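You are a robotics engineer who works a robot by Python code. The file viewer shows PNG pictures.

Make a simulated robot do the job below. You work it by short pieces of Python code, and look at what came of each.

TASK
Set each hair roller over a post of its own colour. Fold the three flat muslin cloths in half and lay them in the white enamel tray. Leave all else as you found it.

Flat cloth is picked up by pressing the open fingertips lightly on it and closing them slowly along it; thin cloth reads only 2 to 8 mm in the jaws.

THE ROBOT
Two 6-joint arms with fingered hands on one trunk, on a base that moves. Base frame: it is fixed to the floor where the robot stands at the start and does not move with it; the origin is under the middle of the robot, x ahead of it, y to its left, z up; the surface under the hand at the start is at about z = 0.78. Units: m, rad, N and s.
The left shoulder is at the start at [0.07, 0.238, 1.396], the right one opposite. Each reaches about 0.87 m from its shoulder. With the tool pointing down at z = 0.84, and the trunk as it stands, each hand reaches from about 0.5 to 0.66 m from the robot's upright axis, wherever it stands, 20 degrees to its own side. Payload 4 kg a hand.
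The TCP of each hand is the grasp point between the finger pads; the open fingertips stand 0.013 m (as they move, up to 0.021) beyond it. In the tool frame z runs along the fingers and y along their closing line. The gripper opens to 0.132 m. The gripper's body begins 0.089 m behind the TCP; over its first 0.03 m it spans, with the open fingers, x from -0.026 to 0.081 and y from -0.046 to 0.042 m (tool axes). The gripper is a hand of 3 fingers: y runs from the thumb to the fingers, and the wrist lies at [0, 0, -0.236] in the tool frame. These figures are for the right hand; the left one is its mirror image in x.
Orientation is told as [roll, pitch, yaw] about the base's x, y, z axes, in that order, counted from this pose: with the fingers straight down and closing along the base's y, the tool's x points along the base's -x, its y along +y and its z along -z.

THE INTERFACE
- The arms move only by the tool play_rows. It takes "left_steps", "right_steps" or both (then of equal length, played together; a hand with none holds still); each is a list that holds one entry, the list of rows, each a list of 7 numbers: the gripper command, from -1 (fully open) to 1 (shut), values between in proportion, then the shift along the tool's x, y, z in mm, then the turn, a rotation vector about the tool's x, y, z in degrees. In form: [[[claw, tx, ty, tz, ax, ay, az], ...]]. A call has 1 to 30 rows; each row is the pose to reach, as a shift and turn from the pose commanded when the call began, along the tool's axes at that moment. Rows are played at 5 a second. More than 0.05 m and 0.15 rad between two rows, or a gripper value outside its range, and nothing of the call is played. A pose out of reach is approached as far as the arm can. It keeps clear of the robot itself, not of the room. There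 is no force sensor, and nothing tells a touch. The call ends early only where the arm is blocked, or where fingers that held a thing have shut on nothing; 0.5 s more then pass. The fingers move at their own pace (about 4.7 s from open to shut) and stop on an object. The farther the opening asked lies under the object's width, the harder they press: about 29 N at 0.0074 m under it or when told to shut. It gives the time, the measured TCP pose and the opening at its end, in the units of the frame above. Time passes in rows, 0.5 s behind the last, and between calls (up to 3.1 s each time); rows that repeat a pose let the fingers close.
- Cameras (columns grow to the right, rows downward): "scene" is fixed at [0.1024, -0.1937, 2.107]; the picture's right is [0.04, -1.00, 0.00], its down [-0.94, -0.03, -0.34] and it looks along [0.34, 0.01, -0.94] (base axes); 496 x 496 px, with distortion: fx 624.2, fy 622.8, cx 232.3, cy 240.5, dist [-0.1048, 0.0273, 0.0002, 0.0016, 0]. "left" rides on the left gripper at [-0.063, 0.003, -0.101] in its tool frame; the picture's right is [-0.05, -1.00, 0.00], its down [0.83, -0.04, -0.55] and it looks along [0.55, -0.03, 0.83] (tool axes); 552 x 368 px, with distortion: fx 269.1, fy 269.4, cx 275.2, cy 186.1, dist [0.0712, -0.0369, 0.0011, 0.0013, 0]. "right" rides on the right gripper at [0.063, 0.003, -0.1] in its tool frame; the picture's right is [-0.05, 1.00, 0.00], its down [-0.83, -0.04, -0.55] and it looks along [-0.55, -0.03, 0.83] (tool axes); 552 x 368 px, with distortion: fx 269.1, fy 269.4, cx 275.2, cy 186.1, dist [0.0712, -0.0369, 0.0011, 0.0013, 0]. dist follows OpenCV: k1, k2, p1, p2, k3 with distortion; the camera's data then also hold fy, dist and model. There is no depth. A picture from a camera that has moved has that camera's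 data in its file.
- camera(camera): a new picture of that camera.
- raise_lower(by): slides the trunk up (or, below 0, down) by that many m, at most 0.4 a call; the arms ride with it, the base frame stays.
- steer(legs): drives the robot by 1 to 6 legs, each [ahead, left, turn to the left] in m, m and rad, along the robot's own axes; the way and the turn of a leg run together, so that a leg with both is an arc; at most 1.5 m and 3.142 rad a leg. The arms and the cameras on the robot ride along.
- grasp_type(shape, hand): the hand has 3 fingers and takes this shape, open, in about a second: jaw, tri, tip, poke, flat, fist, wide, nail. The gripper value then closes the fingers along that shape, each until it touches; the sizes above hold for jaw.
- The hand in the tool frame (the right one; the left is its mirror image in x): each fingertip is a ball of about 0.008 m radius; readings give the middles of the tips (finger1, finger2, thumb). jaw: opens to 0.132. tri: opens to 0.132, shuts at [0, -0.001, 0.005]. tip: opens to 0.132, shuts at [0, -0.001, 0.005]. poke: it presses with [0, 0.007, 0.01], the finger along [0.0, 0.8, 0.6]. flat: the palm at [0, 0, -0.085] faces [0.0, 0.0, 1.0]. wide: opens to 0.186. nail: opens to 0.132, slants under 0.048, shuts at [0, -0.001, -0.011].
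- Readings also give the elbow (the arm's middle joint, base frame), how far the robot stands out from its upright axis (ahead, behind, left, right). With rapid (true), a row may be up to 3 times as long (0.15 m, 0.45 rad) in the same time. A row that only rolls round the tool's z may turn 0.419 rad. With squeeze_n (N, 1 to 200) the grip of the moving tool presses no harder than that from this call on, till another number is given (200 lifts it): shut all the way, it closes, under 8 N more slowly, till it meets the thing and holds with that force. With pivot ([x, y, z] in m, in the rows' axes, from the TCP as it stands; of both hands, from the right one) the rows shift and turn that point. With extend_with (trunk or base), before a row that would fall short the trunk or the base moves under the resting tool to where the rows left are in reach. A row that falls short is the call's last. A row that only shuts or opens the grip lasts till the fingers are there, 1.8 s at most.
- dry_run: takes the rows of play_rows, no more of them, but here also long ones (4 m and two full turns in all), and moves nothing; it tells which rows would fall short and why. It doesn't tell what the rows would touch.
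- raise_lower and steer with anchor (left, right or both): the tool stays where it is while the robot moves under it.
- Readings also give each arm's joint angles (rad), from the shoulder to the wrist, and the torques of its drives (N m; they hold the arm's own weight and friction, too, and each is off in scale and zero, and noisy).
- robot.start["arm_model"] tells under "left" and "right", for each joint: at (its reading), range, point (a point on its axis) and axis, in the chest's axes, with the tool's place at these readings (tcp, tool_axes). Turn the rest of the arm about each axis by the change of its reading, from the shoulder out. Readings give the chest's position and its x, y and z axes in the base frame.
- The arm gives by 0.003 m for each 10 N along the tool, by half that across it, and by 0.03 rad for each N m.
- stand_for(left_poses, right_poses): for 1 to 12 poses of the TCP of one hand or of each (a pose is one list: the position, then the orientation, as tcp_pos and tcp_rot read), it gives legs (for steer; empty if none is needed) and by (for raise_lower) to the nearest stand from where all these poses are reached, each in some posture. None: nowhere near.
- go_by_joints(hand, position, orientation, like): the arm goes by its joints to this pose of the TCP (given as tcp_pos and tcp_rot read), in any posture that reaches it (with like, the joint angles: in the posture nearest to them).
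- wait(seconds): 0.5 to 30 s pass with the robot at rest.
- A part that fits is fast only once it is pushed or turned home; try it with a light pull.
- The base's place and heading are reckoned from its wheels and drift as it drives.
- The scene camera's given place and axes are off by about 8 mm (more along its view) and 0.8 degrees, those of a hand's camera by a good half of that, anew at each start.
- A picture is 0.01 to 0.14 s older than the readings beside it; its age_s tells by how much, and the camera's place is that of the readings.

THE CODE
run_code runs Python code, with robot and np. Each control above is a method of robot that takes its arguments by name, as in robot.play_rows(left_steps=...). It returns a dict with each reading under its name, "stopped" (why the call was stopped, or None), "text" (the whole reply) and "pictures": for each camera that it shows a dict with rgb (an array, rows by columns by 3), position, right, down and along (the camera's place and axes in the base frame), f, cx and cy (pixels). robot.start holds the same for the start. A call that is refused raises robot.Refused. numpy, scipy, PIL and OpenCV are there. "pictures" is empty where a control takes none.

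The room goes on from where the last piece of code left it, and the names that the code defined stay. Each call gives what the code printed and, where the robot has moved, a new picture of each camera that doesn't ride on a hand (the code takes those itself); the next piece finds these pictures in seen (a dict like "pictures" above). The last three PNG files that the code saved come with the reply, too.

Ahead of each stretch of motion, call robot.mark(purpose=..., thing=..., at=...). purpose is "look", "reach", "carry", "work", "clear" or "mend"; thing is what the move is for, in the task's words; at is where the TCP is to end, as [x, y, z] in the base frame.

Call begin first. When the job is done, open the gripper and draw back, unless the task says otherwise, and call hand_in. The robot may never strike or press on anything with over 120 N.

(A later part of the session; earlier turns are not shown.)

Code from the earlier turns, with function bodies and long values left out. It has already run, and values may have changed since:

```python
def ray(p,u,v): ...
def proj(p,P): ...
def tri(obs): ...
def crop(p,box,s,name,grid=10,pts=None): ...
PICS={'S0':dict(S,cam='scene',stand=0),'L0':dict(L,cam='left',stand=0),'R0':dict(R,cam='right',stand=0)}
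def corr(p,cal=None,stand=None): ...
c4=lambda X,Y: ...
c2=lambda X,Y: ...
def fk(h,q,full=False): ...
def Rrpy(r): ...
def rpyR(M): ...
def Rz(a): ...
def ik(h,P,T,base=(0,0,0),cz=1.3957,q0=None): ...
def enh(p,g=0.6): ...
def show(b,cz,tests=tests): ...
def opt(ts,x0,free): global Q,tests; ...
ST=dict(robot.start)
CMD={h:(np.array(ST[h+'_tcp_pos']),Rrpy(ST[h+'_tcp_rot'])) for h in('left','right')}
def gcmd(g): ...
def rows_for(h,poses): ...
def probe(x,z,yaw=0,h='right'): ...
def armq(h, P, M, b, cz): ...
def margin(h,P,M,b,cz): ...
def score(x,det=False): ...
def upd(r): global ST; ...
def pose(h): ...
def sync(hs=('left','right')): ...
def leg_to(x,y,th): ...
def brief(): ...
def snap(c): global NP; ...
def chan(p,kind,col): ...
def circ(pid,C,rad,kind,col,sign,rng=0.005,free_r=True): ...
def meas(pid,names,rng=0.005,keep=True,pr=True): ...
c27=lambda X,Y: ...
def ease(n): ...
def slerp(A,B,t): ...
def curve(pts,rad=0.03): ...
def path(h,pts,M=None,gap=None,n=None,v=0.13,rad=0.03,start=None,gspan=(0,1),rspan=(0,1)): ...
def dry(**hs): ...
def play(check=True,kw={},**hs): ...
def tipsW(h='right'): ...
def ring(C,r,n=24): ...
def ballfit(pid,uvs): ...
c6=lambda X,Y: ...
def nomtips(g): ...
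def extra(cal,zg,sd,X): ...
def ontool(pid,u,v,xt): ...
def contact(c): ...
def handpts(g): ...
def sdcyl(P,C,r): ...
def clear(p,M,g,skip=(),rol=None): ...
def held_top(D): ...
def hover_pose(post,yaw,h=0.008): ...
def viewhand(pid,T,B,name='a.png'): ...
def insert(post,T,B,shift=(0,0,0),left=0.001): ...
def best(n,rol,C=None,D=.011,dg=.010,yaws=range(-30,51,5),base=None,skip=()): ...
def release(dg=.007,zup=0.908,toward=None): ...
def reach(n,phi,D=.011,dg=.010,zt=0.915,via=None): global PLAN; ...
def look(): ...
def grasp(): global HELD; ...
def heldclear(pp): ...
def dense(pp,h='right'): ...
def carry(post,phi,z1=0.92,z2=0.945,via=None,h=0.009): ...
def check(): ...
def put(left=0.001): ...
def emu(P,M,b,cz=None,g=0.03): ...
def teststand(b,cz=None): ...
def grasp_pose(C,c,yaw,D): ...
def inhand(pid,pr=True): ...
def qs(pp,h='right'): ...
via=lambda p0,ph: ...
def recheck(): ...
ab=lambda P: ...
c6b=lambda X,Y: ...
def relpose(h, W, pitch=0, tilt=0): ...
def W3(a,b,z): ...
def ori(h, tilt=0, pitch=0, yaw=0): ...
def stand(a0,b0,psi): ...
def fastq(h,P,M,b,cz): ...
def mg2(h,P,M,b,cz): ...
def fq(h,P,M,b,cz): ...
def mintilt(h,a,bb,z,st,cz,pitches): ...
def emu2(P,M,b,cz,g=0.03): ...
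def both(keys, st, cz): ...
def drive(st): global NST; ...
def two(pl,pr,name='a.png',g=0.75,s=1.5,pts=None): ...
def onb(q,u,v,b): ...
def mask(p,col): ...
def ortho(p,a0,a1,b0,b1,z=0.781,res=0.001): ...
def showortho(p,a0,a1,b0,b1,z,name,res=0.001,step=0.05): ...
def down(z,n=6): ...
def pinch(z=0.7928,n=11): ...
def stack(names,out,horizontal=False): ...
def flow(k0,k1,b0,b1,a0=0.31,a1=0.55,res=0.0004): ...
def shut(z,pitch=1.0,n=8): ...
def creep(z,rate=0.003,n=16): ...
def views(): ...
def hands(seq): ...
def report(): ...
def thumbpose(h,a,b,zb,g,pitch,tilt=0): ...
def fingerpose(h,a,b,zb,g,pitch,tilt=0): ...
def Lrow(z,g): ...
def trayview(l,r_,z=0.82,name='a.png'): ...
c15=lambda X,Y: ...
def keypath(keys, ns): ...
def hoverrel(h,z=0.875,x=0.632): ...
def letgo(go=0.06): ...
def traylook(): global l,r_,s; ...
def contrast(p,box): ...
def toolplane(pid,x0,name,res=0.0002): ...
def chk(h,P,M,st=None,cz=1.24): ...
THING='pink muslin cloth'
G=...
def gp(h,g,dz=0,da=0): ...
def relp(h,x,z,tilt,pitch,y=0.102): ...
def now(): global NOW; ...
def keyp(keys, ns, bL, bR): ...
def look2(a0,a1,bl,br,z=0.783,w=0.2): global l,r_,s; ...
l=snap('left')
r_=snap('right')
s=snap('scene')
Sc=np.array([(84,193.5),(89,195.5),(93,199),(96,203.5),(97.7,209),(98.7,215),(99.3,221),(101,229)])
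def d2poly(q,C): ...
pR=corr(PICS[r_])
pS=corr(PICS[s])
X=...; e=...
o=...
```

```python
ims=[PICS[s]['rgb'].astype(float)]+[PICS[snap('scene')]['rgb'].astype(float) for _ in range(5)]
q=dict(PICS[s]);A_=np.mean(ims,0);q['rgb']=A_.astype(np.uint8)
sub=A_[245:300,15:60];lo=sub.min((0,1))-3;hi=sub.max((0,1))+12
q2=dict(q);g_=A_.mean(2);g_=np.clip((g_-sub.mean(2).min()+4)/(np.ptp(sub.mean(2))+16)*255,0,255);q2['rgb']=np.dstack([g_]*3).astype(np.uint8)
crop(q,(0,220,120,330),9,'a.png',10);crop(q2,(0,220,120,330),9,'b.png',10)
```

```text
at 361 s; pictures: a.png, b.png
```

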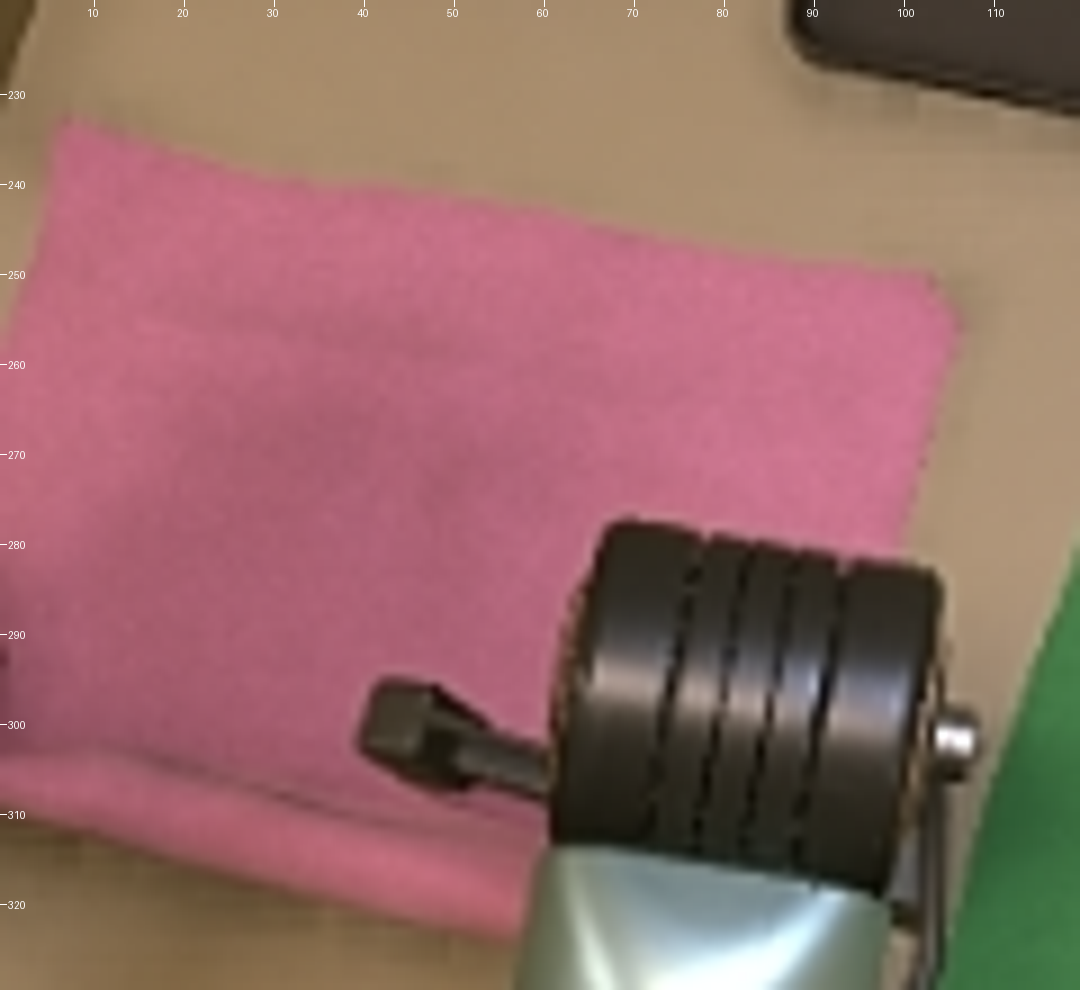

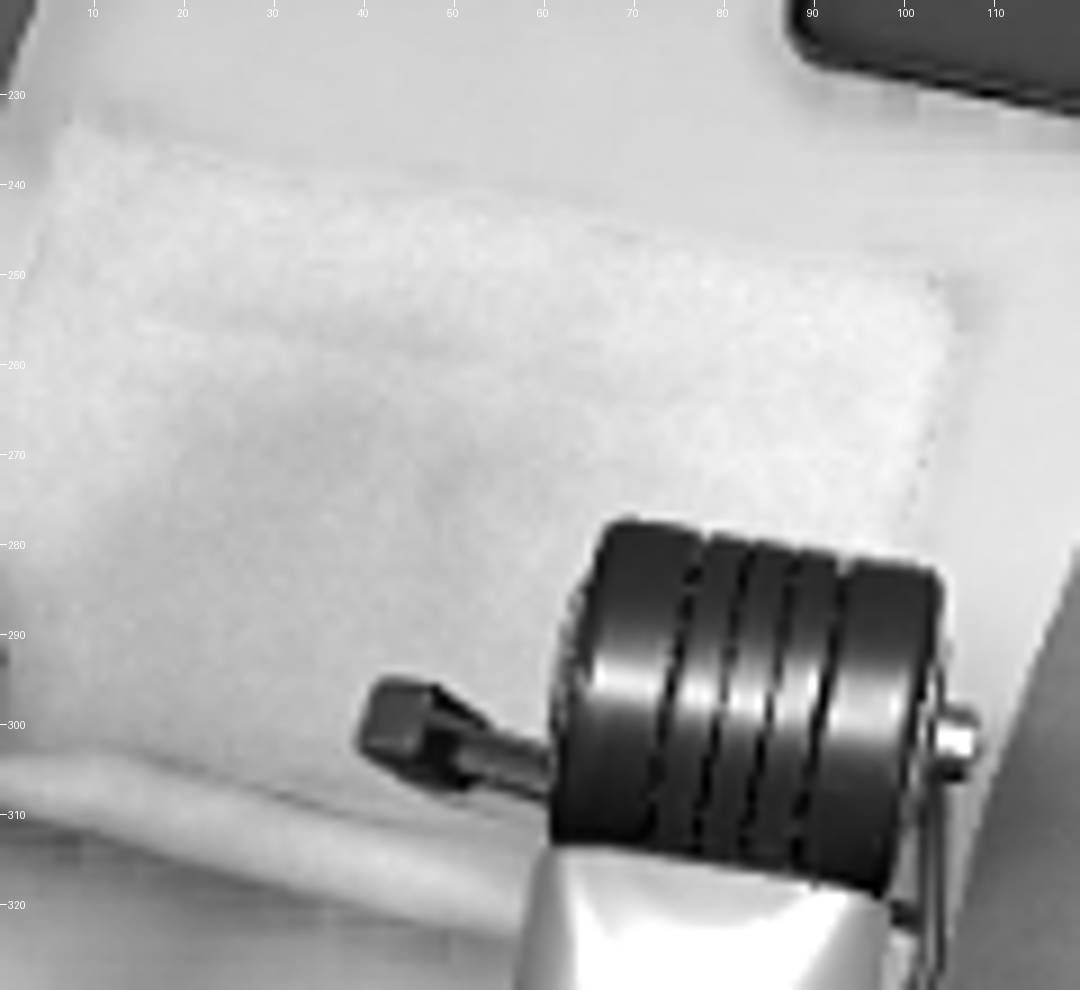

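```python
o=keyp([(0.385,0.86,15,2,0),(0.42,0.94,15,9,0),(0.445,1.01,14,15,0)],[4,4,5],0.427,0.216)
print([float(chk('right',*p[:2])) for p in o['right'][1::2]])
robot.mark(purpose='mend',thing=THING,at=o['right'][-1][0].tolist())
play(**o)
robot.mark(purpose='mend',thing=THING,at=W3(0.25,0.216,1.01).tolist())
drive(stand(-0.395,0.331,0));now()
l=snap('left');r_=snap('right');s=snap('scene');two(l,r_)
crop(PICS[s],(0,290,140,430),6,'b.png',10)
for h in CMD: print(h,ab(CMD[h][0]).round(4),ST[h+'_finger_gap'])
```

```text
[0.073, 0.09, 0.072, 0.047, 0.03, 0.019]
right t 364.0 pos [0.4743 0.1417 1.0106] err mm [-0.   1.4  0.6] deg [-0.22  0.05  0.22] gap 0.0036 cz 1.2405
left t 364.0 pos [0.5091 0.35   1.0106] err mm [0.2 1.5 0.6] deg [-0.26  0.2  -0.23] gap 0.0049 cz 1.2405
t 366.6 base a,b [-0.3926  0.3322] psi 0.3 stopped None
left [0.249  0.4331 1.01  ] 0.0049
right [0.2496 0.2222 1.01  ] 0.0036
at 369 s; pictures: scene, a.png, b.png
```

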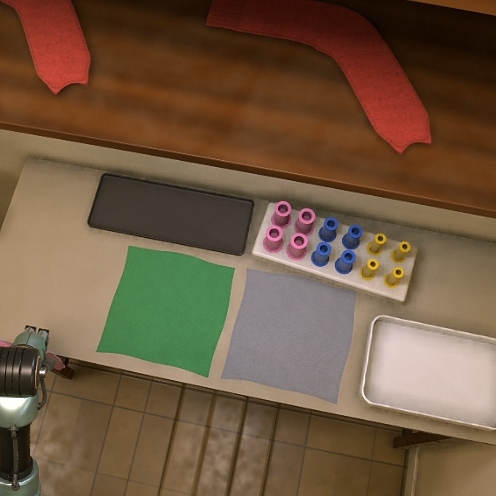

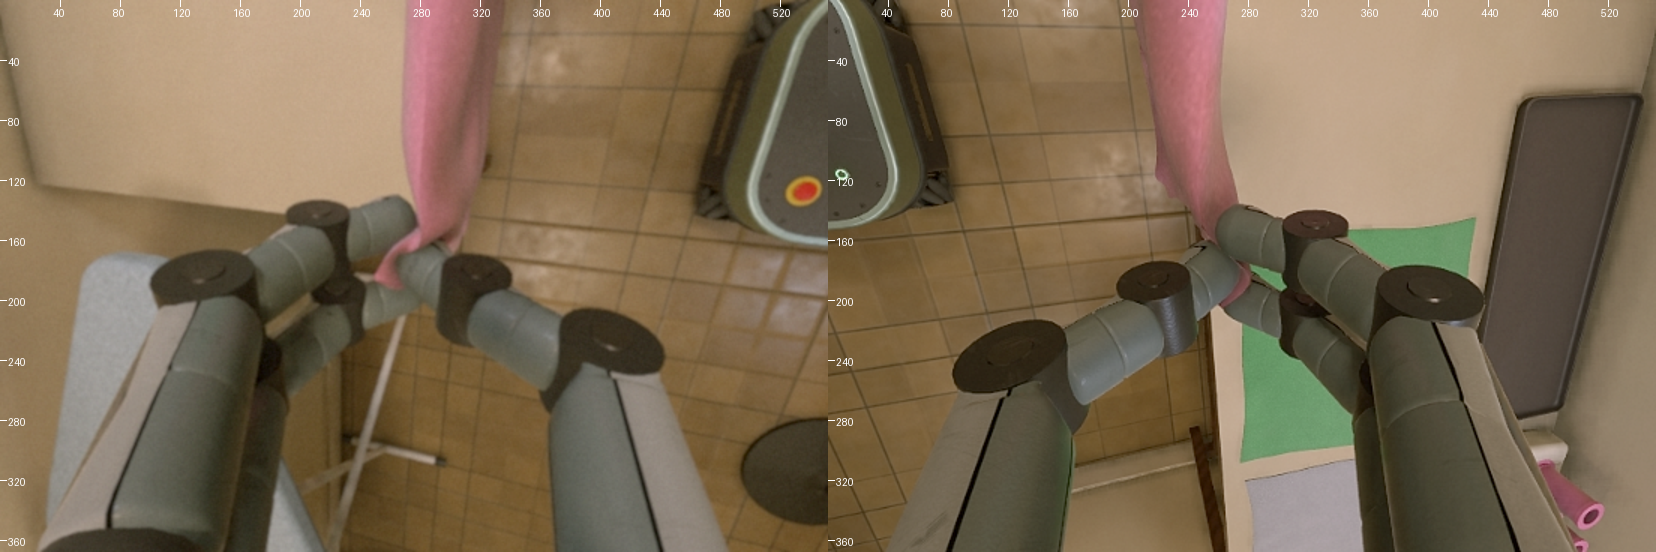

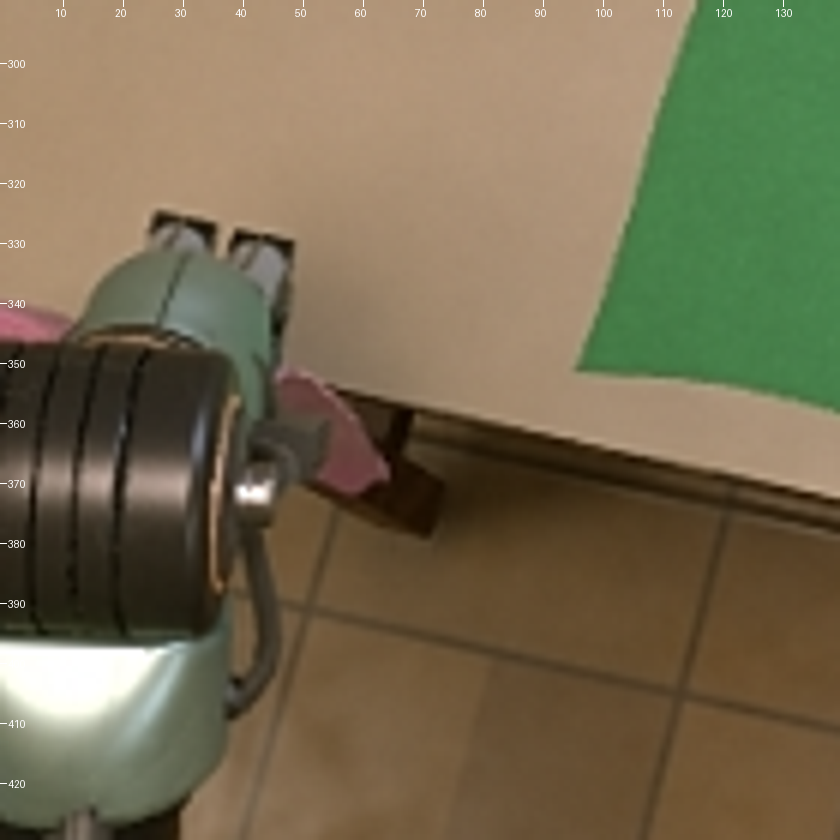

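```python
o=keyp([(0.25,0.92,8,5,0),(0.258,0.822,3,0,0)],[5,6],0.430,0.219)
robot.mark(purpose='mend',thing=THING,at=W3(0.455,0.219,0.80).tolist())
play(**o)
drive(stand(-0.195,0.331,0));now()
bL,bR=[ab(CMD[h][0])[1] for h in('left','right')];a_=ab(CMD['left'][0])[0]
print(a_,bL,bR,ab(CMD['right'][0])[0])
look2(0.26,0.56,bL,bR)
showortho(corr(PICS[s]),0.24,0.58,0.14,0.48,0.783,'c.png',0.0005,0.02)
```

```text
right t 372.3 pos [0.2906 0.1738 0.8222] err mm [ 0.3 -0.   0.2] deg [ 0.18 -0.2   0.11] gap 0.0036 cz 1.2405
left t 372.3 pos [0.3252 0.3821 0.8224] err mm [0.3 0.1 0.4] deg [ 0.06 -0.13  0.01] gap 0.0049 cz 1.2405
t 375.0 base a,b [-0.1998  0.3299] psi 0.08 stopped None
0.4571829845674382 0.42349121433863235 0.21245365544178943 0.4553805598501339
at 375 s; pictures: scene, a.png, b.png, c.png
```

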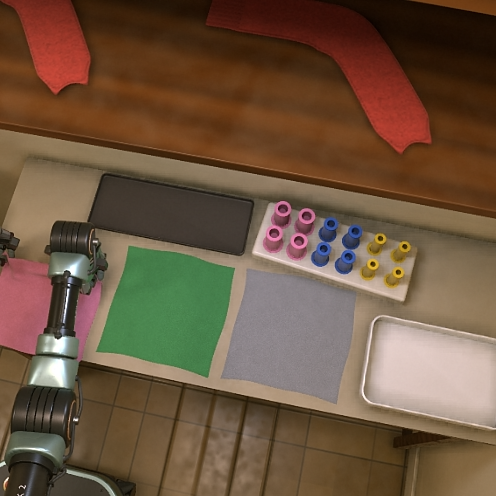

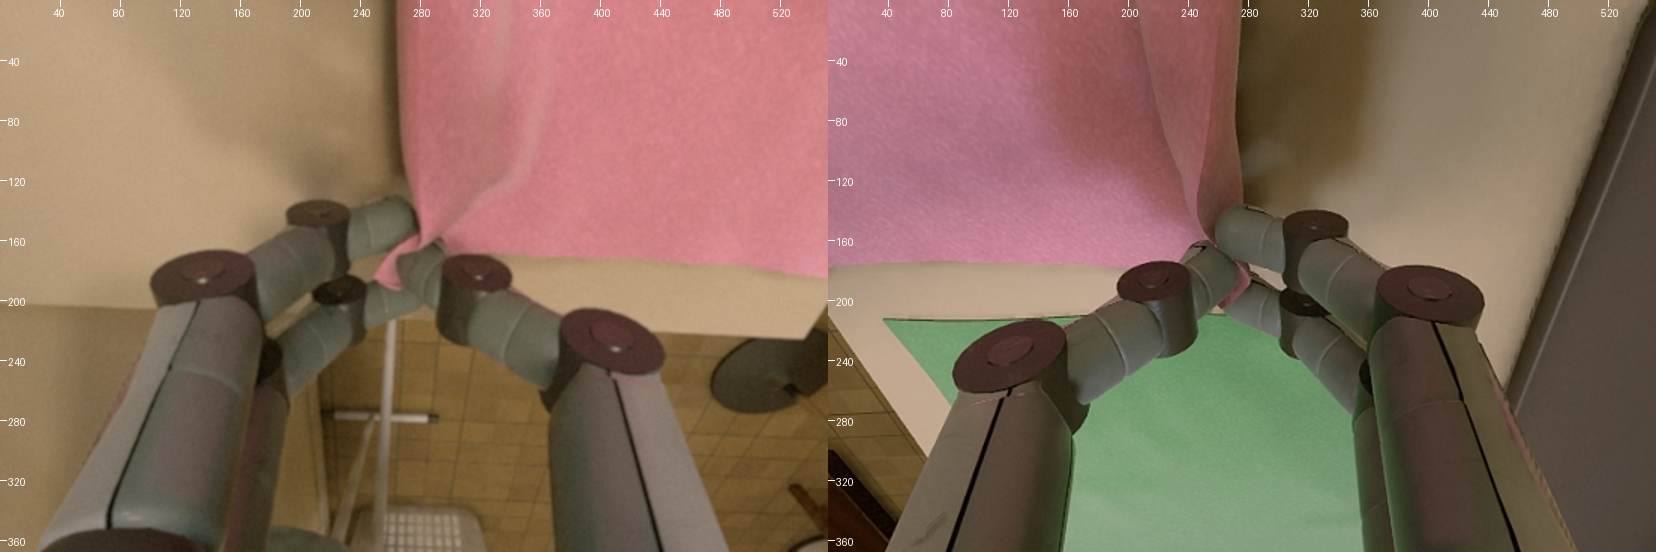

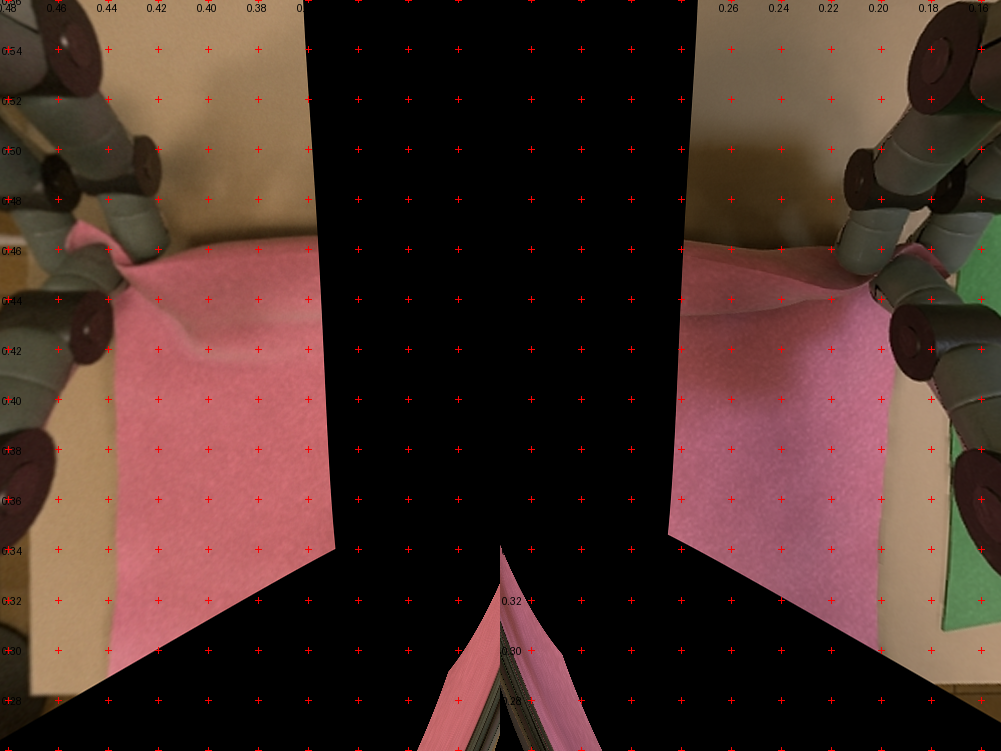

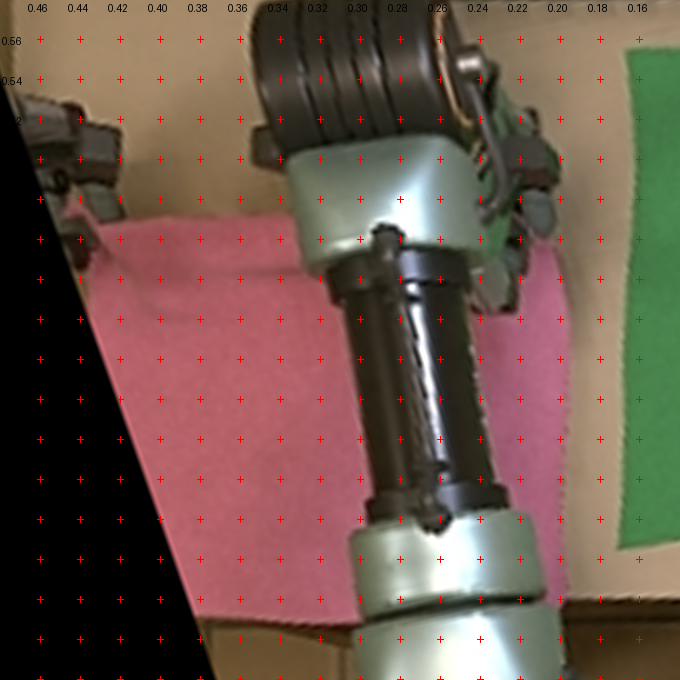

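```python
o=keyp([(0.482,0.818,2,11,0),(0.478,0.806,2,11,0),(0.464,0.7975,2,8,0)],[4,2,3],bL+0.002,bR+0.002)
for h in o:
    p,M,g=o[h][-1]
    o[h]+=[(p+[0,0,0.0004*k],M,0.005*k) for k in range(1,9)]
print([float(chk('right',*p[:2])) for p in o['right'][1::2]])
robot.mark(purpose='mend',thing=THING,at=o['right'][-1][0].tolist())
play(**o)
look2(0.30,0.56,bL,bR)
showortho(corr(PICS[s]),0.24,0.58,0.14,0.48,0.783,'c.png',0.0005,0.02)
```

```text
[0.138, 0.11, 0.102, 0.101, 0.1, 0.1, 0.1, 0.1]
right t 380.0 pos [0.4929 0.1359 0.8006] err mm [ 0.1  0.2 -0.1] deg [-0.05  0.22  0.02] gap 0.0401 cz 1.2405
left t 380.0 pos [0.5274 0.3441 0.8008] err mm [0.  0.2 0.1] deg [-0.04 -0.07  0.  ] gap 0.0394 cz 1.2405
at 380 s; pictures: scene, a.png, b.png, c.png
```

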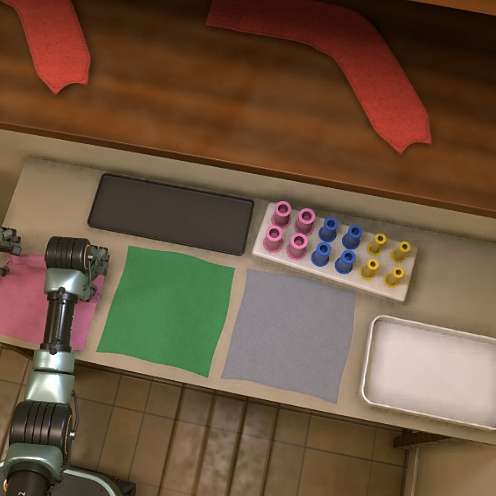

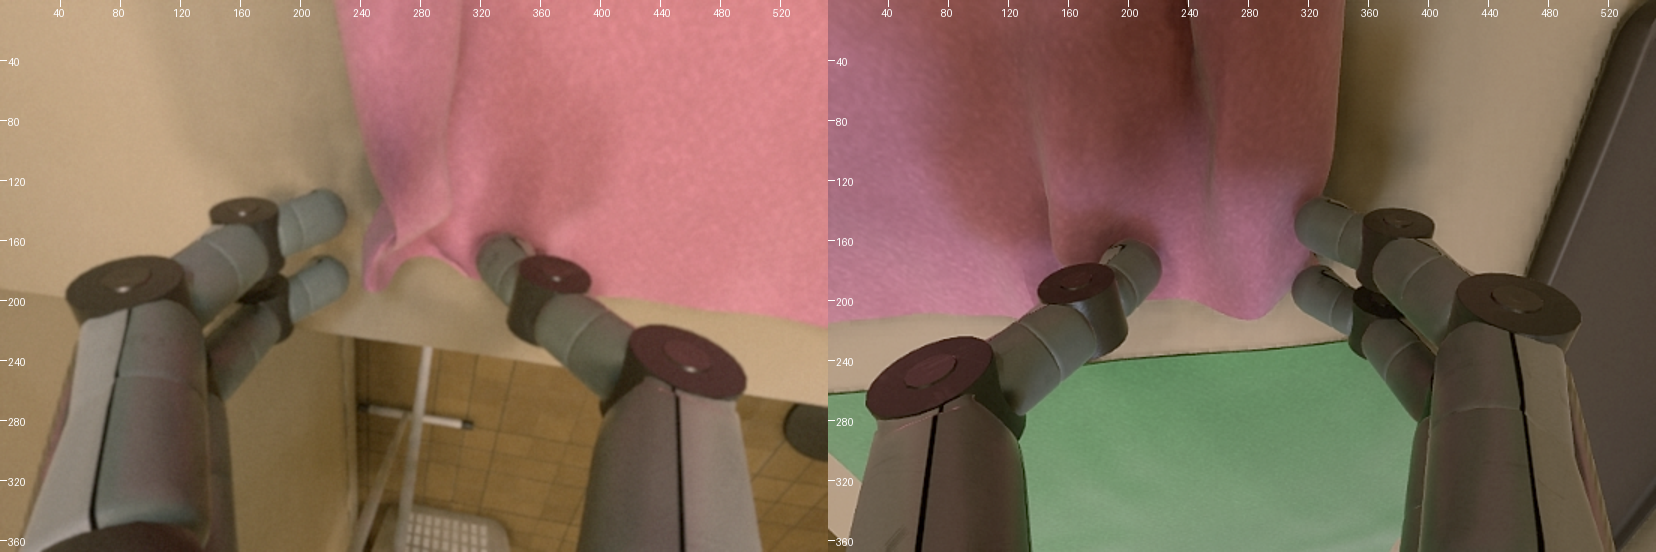

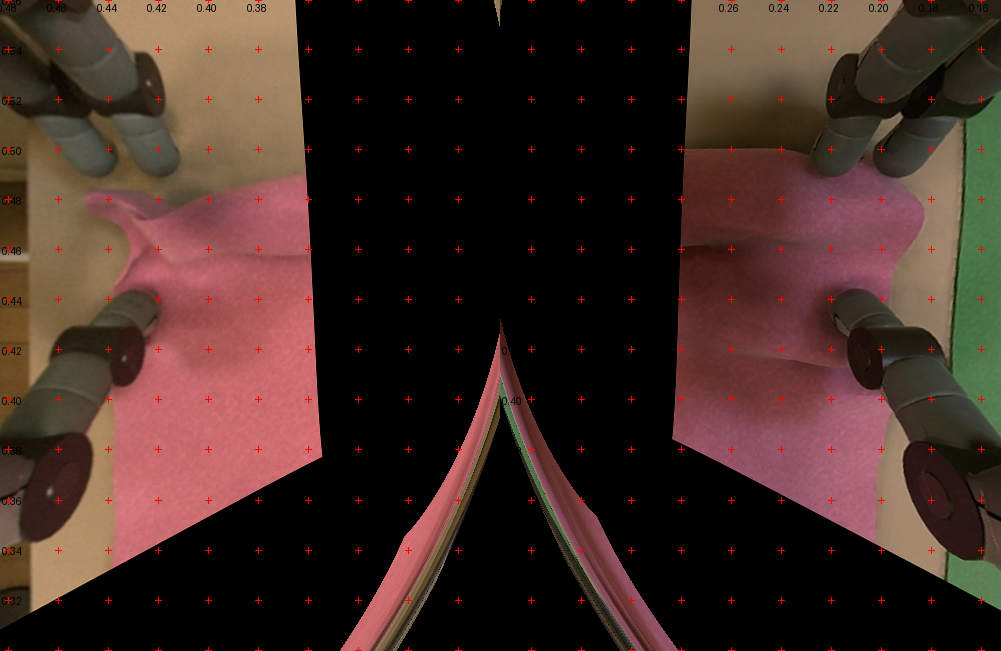

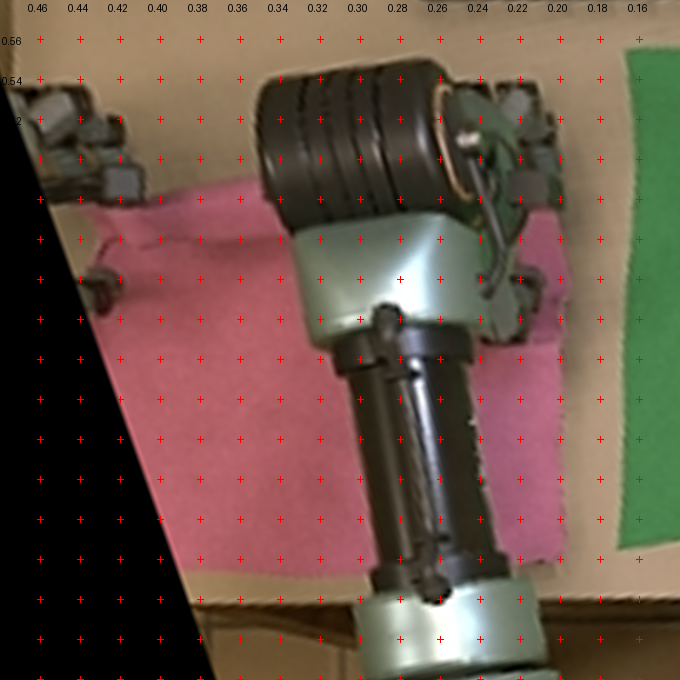

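```python
S_={'left':dict(b=0.408,af0=0.468,af1=0.448),'right':dict(b=0.222,af0=0.484,af1=0.470)}
o={};AT=0.392
for h,d in S_.items():
    g0=d['af1']-AT-0.017
    top=fingerpose(h,d['af0'],d['b'],0.812,g0,0,1);low=thumbpose(h,AT,d['b'],0.7797,g0,0,1)
    o[h]=path(h,[CMD[h][0]+[0,0,0.03],top[0]+[0,0,0.006]],top[1],g0,n=7,rad=0.012,gspan=(0.3,1),rspan=(0.2,1))
    mid=fingerpose(h,d['af1']+0.25*(d['af0']-d['af1']),d['b'],0.795,g0,0,1)
    o[h]+=[fingerpose(h,d['af0']-0.003,d['b'],0.806,g0,0,1),mid,fingerpose(h,d['af1'],d['b'],0.785,g0,0,1),low,low]
    o[h]+=[thumbpose(h,AT,d['b'],0.7797-0.001*k/14,g0+(0.108-g0)*k/14,0,1) for k in range(1,15)]+[thumbpose(h,AT,d['b'],0.7787,0.108,0,1)]
    print(h,len(o[h]),[float(chk(h,*p[:2])) for p in o[h][5::5]])
robot.mark(purpose='mend',thing=THING,at=o['right'][-1][0].tolist())
play(**o)
for h in G: print(h,[ab(t).round(4) for t in tipsW(h)])
look2(0.30,0.56,bL,bR)
showortho(corr(PICS[s]),0.24,0.58,0.14,0.48,0.783,'c.png',0.0005,0.02)
```

```text
left 27 [0.061, 0.019, 0.046, 0.084, -1.0]
right 27 [0.11, 0.086, 0.103, 0.105, 0.058]
left t 386.0 pos [0.5152 0.3276 0.7935] err mm [-0.4 -0.5  1.8] deg [-0.02 -0.29 -0.16] gap 0.1121 cz 1.2406
right t 386.0 pos [0.4851 0.1452 0.7947] err mm [-0.1  0.7  3. ] deg [-0.11 -0.5  -0.  ] gap 0.1076 cz 1.2406
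left [array([0.5256, 0.3951, 0.7903]), array([0.5161, 0.4189, 0.7878]), array([0.3915, 0.4075, 0.7897])]
right [array([0.5179, 0.2346, 0.79  ]), array([0.5122, 0.2108, 0.7889]), array([0.3914, 0.2227, 0.7906])]
at 387 s; pictures: scene, a.png, b.png, c.png
```

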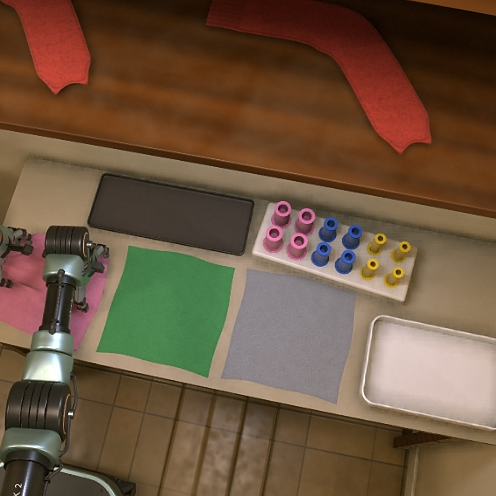

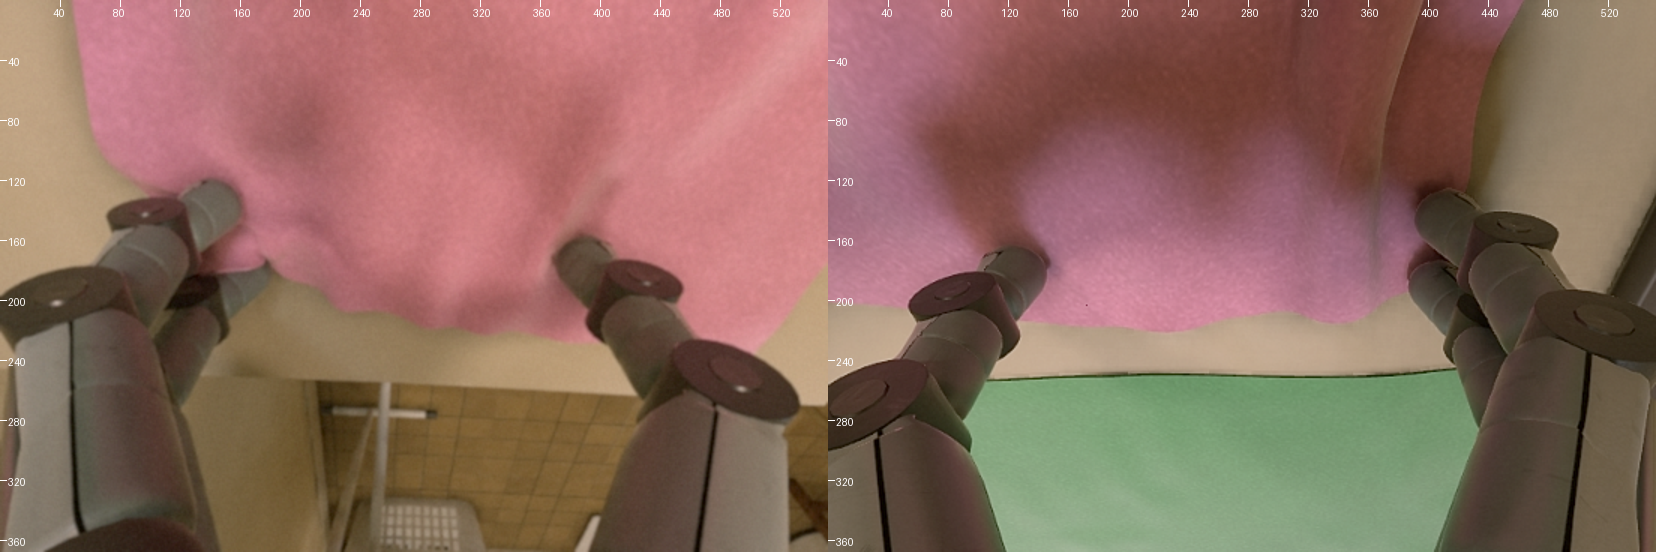

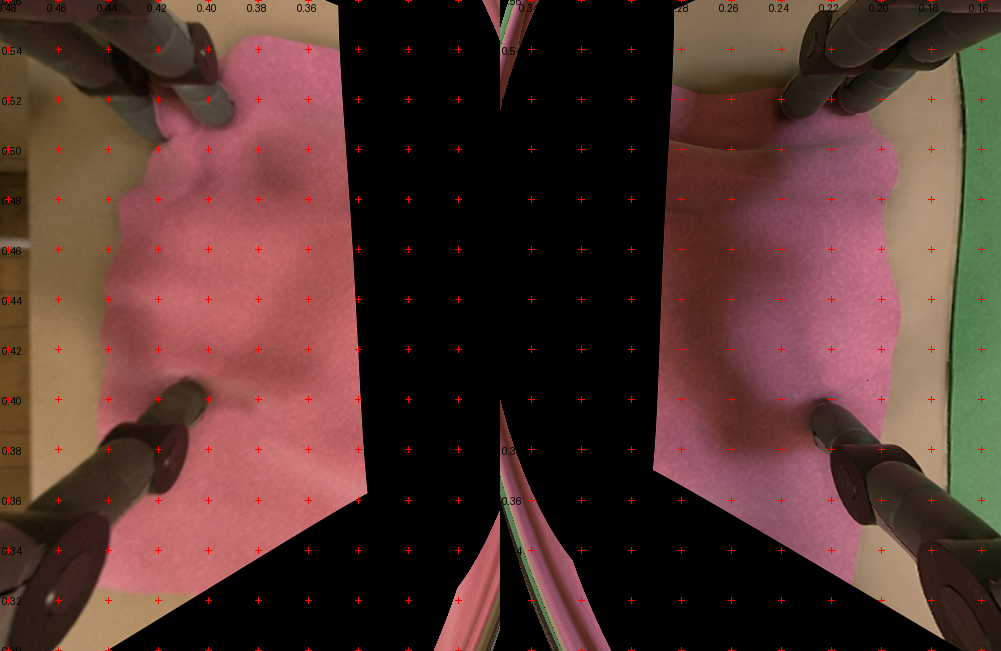

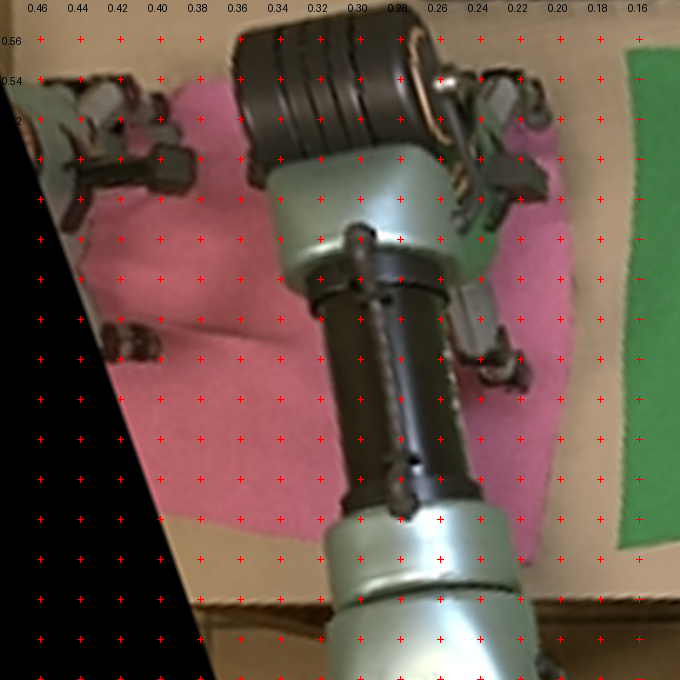

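```python
o={}
for h,b in(('left',0.415),('right',0.222)):
    p,M=CMD[h]
    o[h]=path(h,[p+[0,0,0.04],W3(0.445,b,0.865)],ori(h,2,0),0.06,n=12,rad=0.02,gspan=(0.25,1))
robot.mark(purpose='mend',thing=THING,at=o['right'][-1][0].tolist())
play(**o)
look2(0.28,0.58,bL,bR)
showortho(corr(PICS[s]),0.24,0.58,0.14,0.48,0.783,'c.png',0.0005,0.02)
```

```text
left t 389.9 pos [0.5069 0.3367 0.8647] err mm [ 0.   0.1 -0.3] deg [-0.15 -0.15 -0.16] gap 0.056 cz 1.2405
right t 389.9 pos [0.4753 0.1464 0.8653] err mm [-0.   0.2  0.3] deg [ 0.27 -0.16  0.12] gap 0.0547 cz 1.2405
at 390 s; pictures: scene, a.png, b.png, c.png
```

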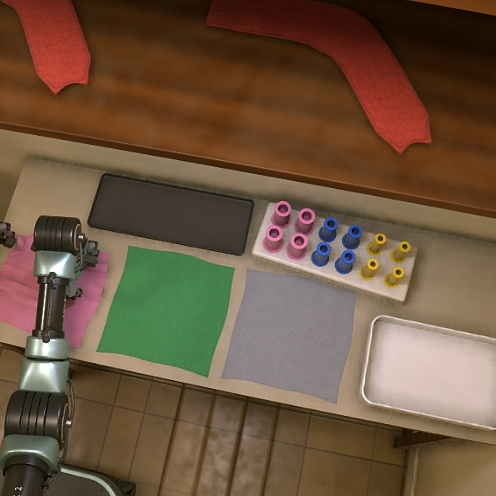

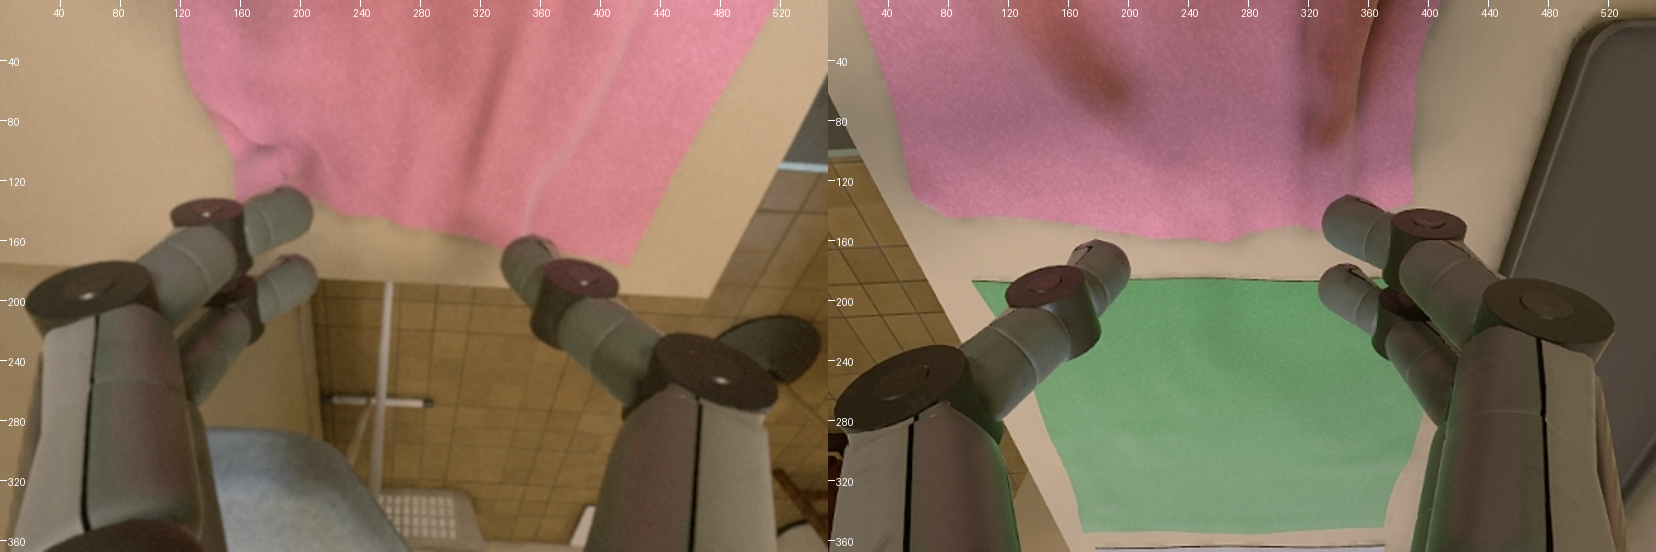

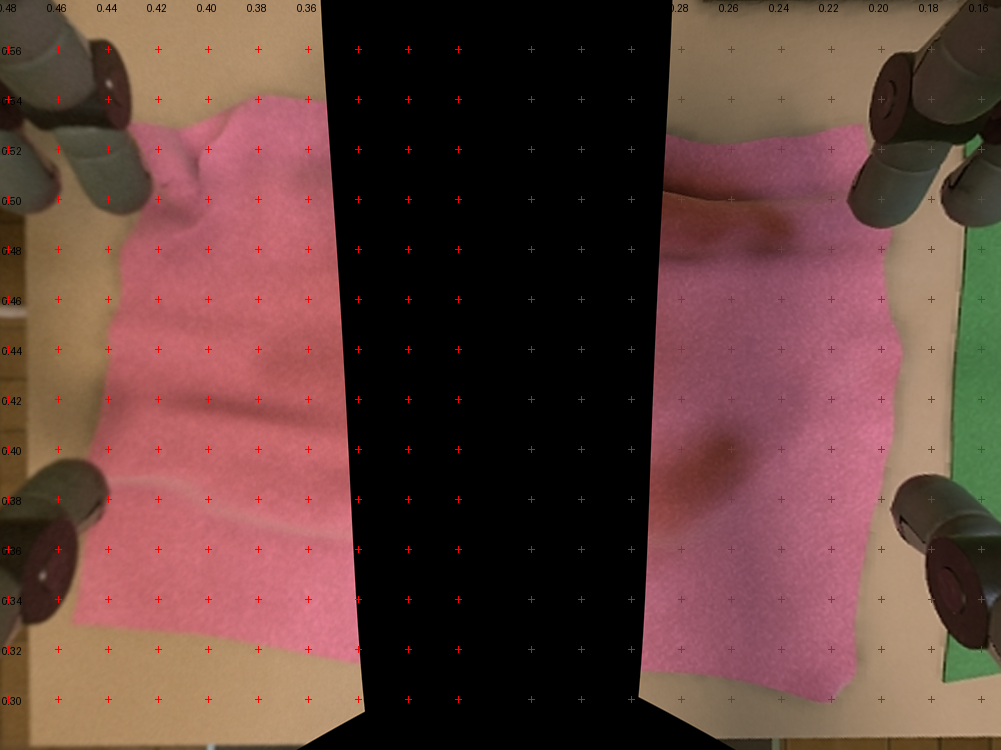

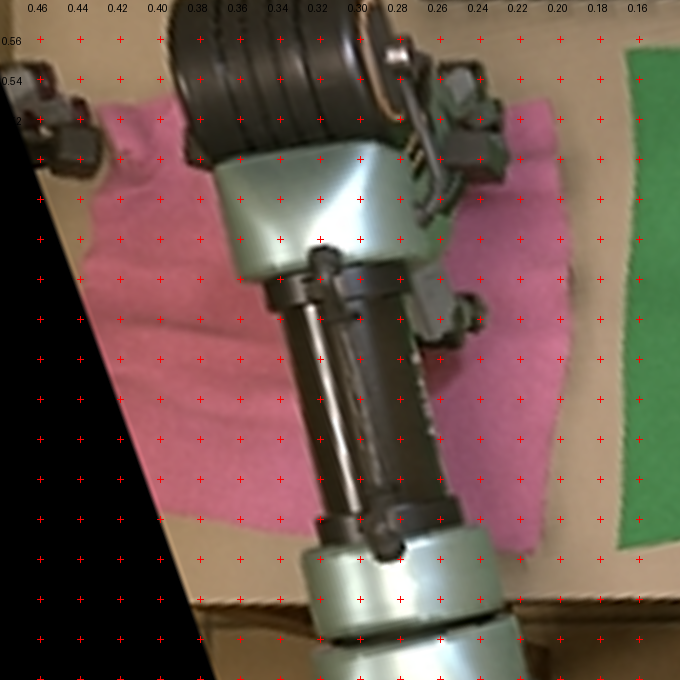

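```python
crop(contrast(PICS[l],(110,0,440,180)),(100,0,450,200),4.5,'a.png',20)
crop(contrast(PICS[r_],(20,0,410,170)),(10,0,430,200),3.8,'b.png',20)
```

```text
at 390 s; pictures: a.png, b.png
```

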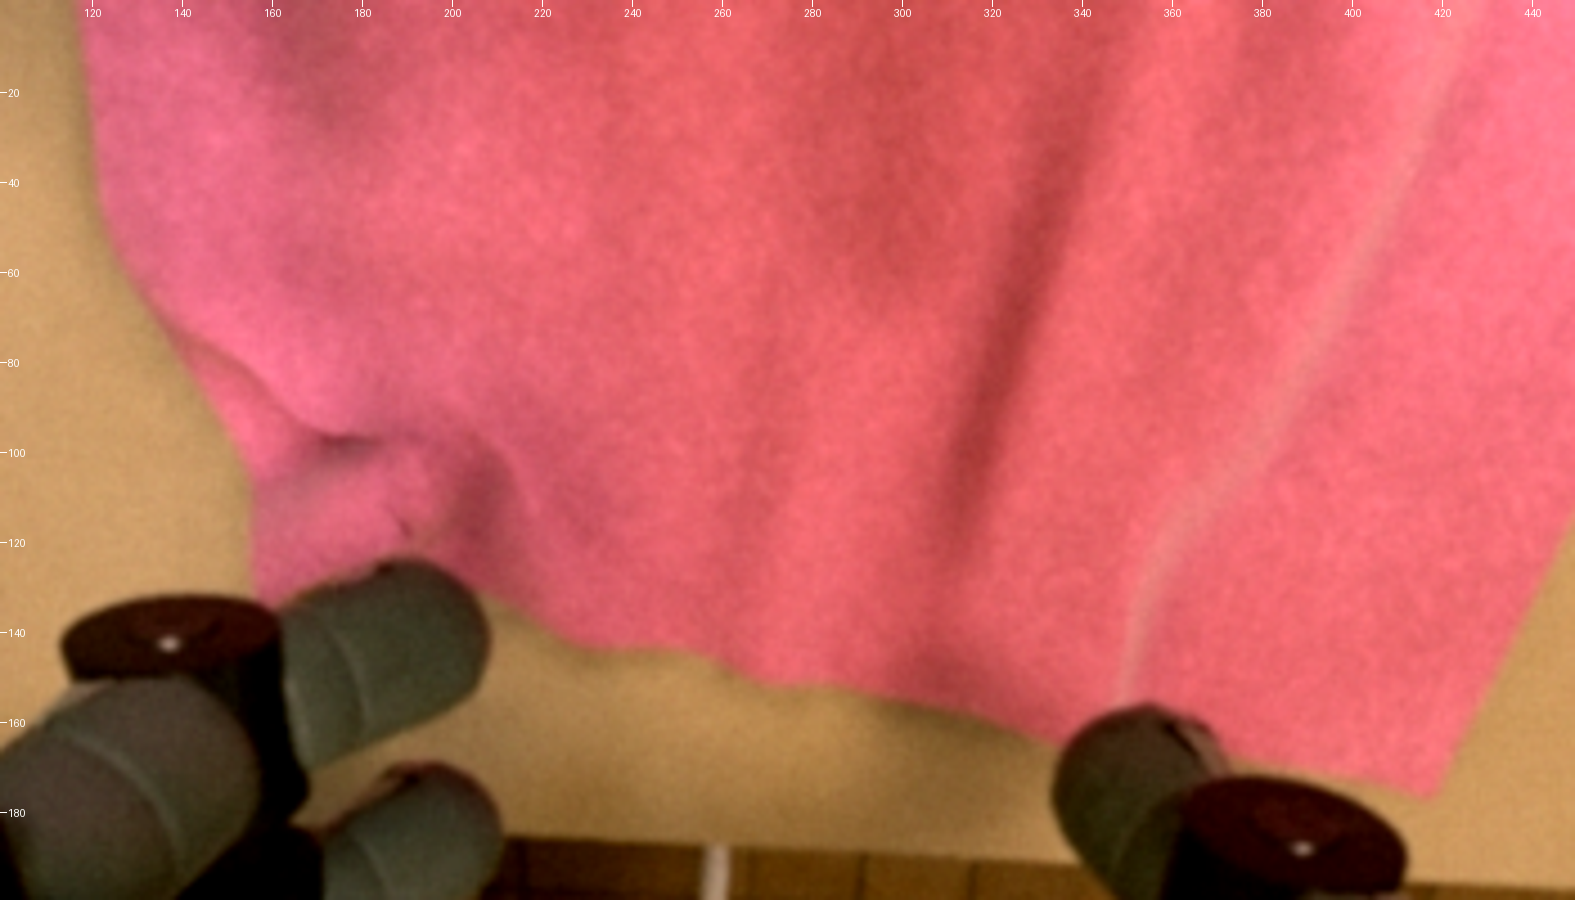

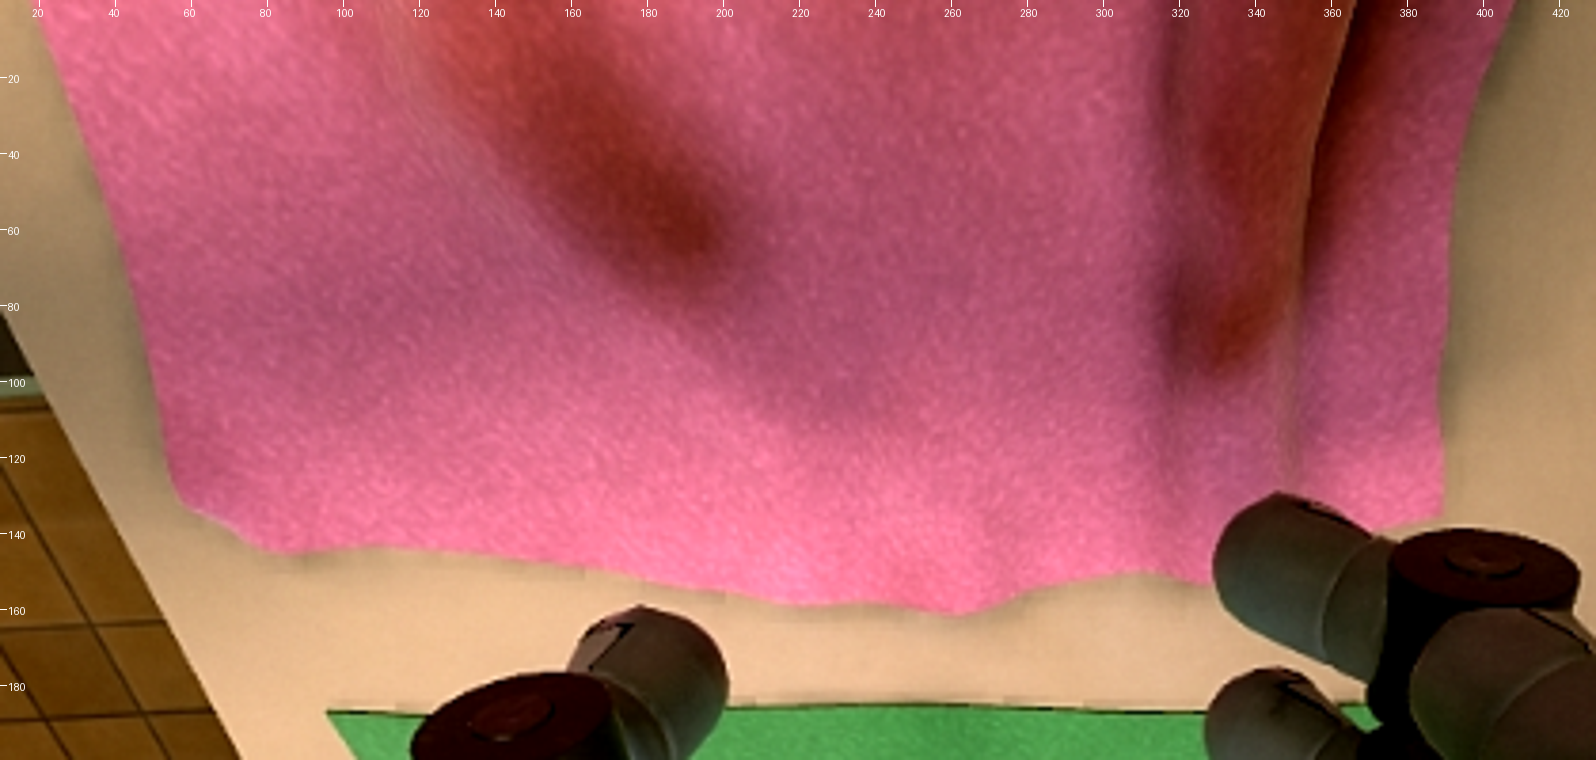

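```python
def pinch1(T,yaw=0,g0=0.045,z=0.7925,n=7,k=8,tilt=1):
    o={}
    for h,(a,b) in T.items():
        P=W3(a,b,z);M=ori(h,tilt,0,yaw)
        o[h]=path(h,[P+[0,0,0.03],P],M,g0,n=n,rspan=(0,0.7),gspan=(0,0.55),rad=0.02)+[(P,M,g0)]
        o[h]+=[(P,M,g0-0.0033*j) for j in range(1,k+1)]
        print(h,float(chk(h,P,M)))
    robot.mark(purpose='reach',thing=THING,at=o['right'][-1][0].tolist())
    play(**o)
    for h in T: print(h,[ab(t).round(4) for t in tipsW(h)])
TP={'left':(0.442,0.417),'right':(0.422,0.220)}
pinch1(TP,-5,n=8)
look2(0.30,0.56,0.417,0.22)
showortho(corr(PICS[s]),0.24,0.58,0.14,0.48,0.783,'c.png',0.0005,0.02)
```

```text
left 0.091
right 0.065
left t 395.2 pos [0.5039 0.3396 0.7928] err mm [-0.4  0.5  0.3] deg [-0.03 -0.23  0.14] gap 0.0124 cz 1.2405
right t 395.2 pos [0.4516 0.1478 0.7945] err mm [-0.7 -0.2  2. ] deg [0.   0.12 0.02] gap 0.0193 cz 1.2405
left [array([0.4495, 0.4043, 0.7903]), array([0.4524, 0.4285, 0.7905]), array([0.4342, 0.4177, 0.7926])]
right [array([0.4388, 0.2297, 0.7895]), array([0.4348, 0.2062, 0.7902]), array([0.4024, 0.2218, 0.7905])]
at 396 s; pictures: scene, a.png, b.png, c.png
```

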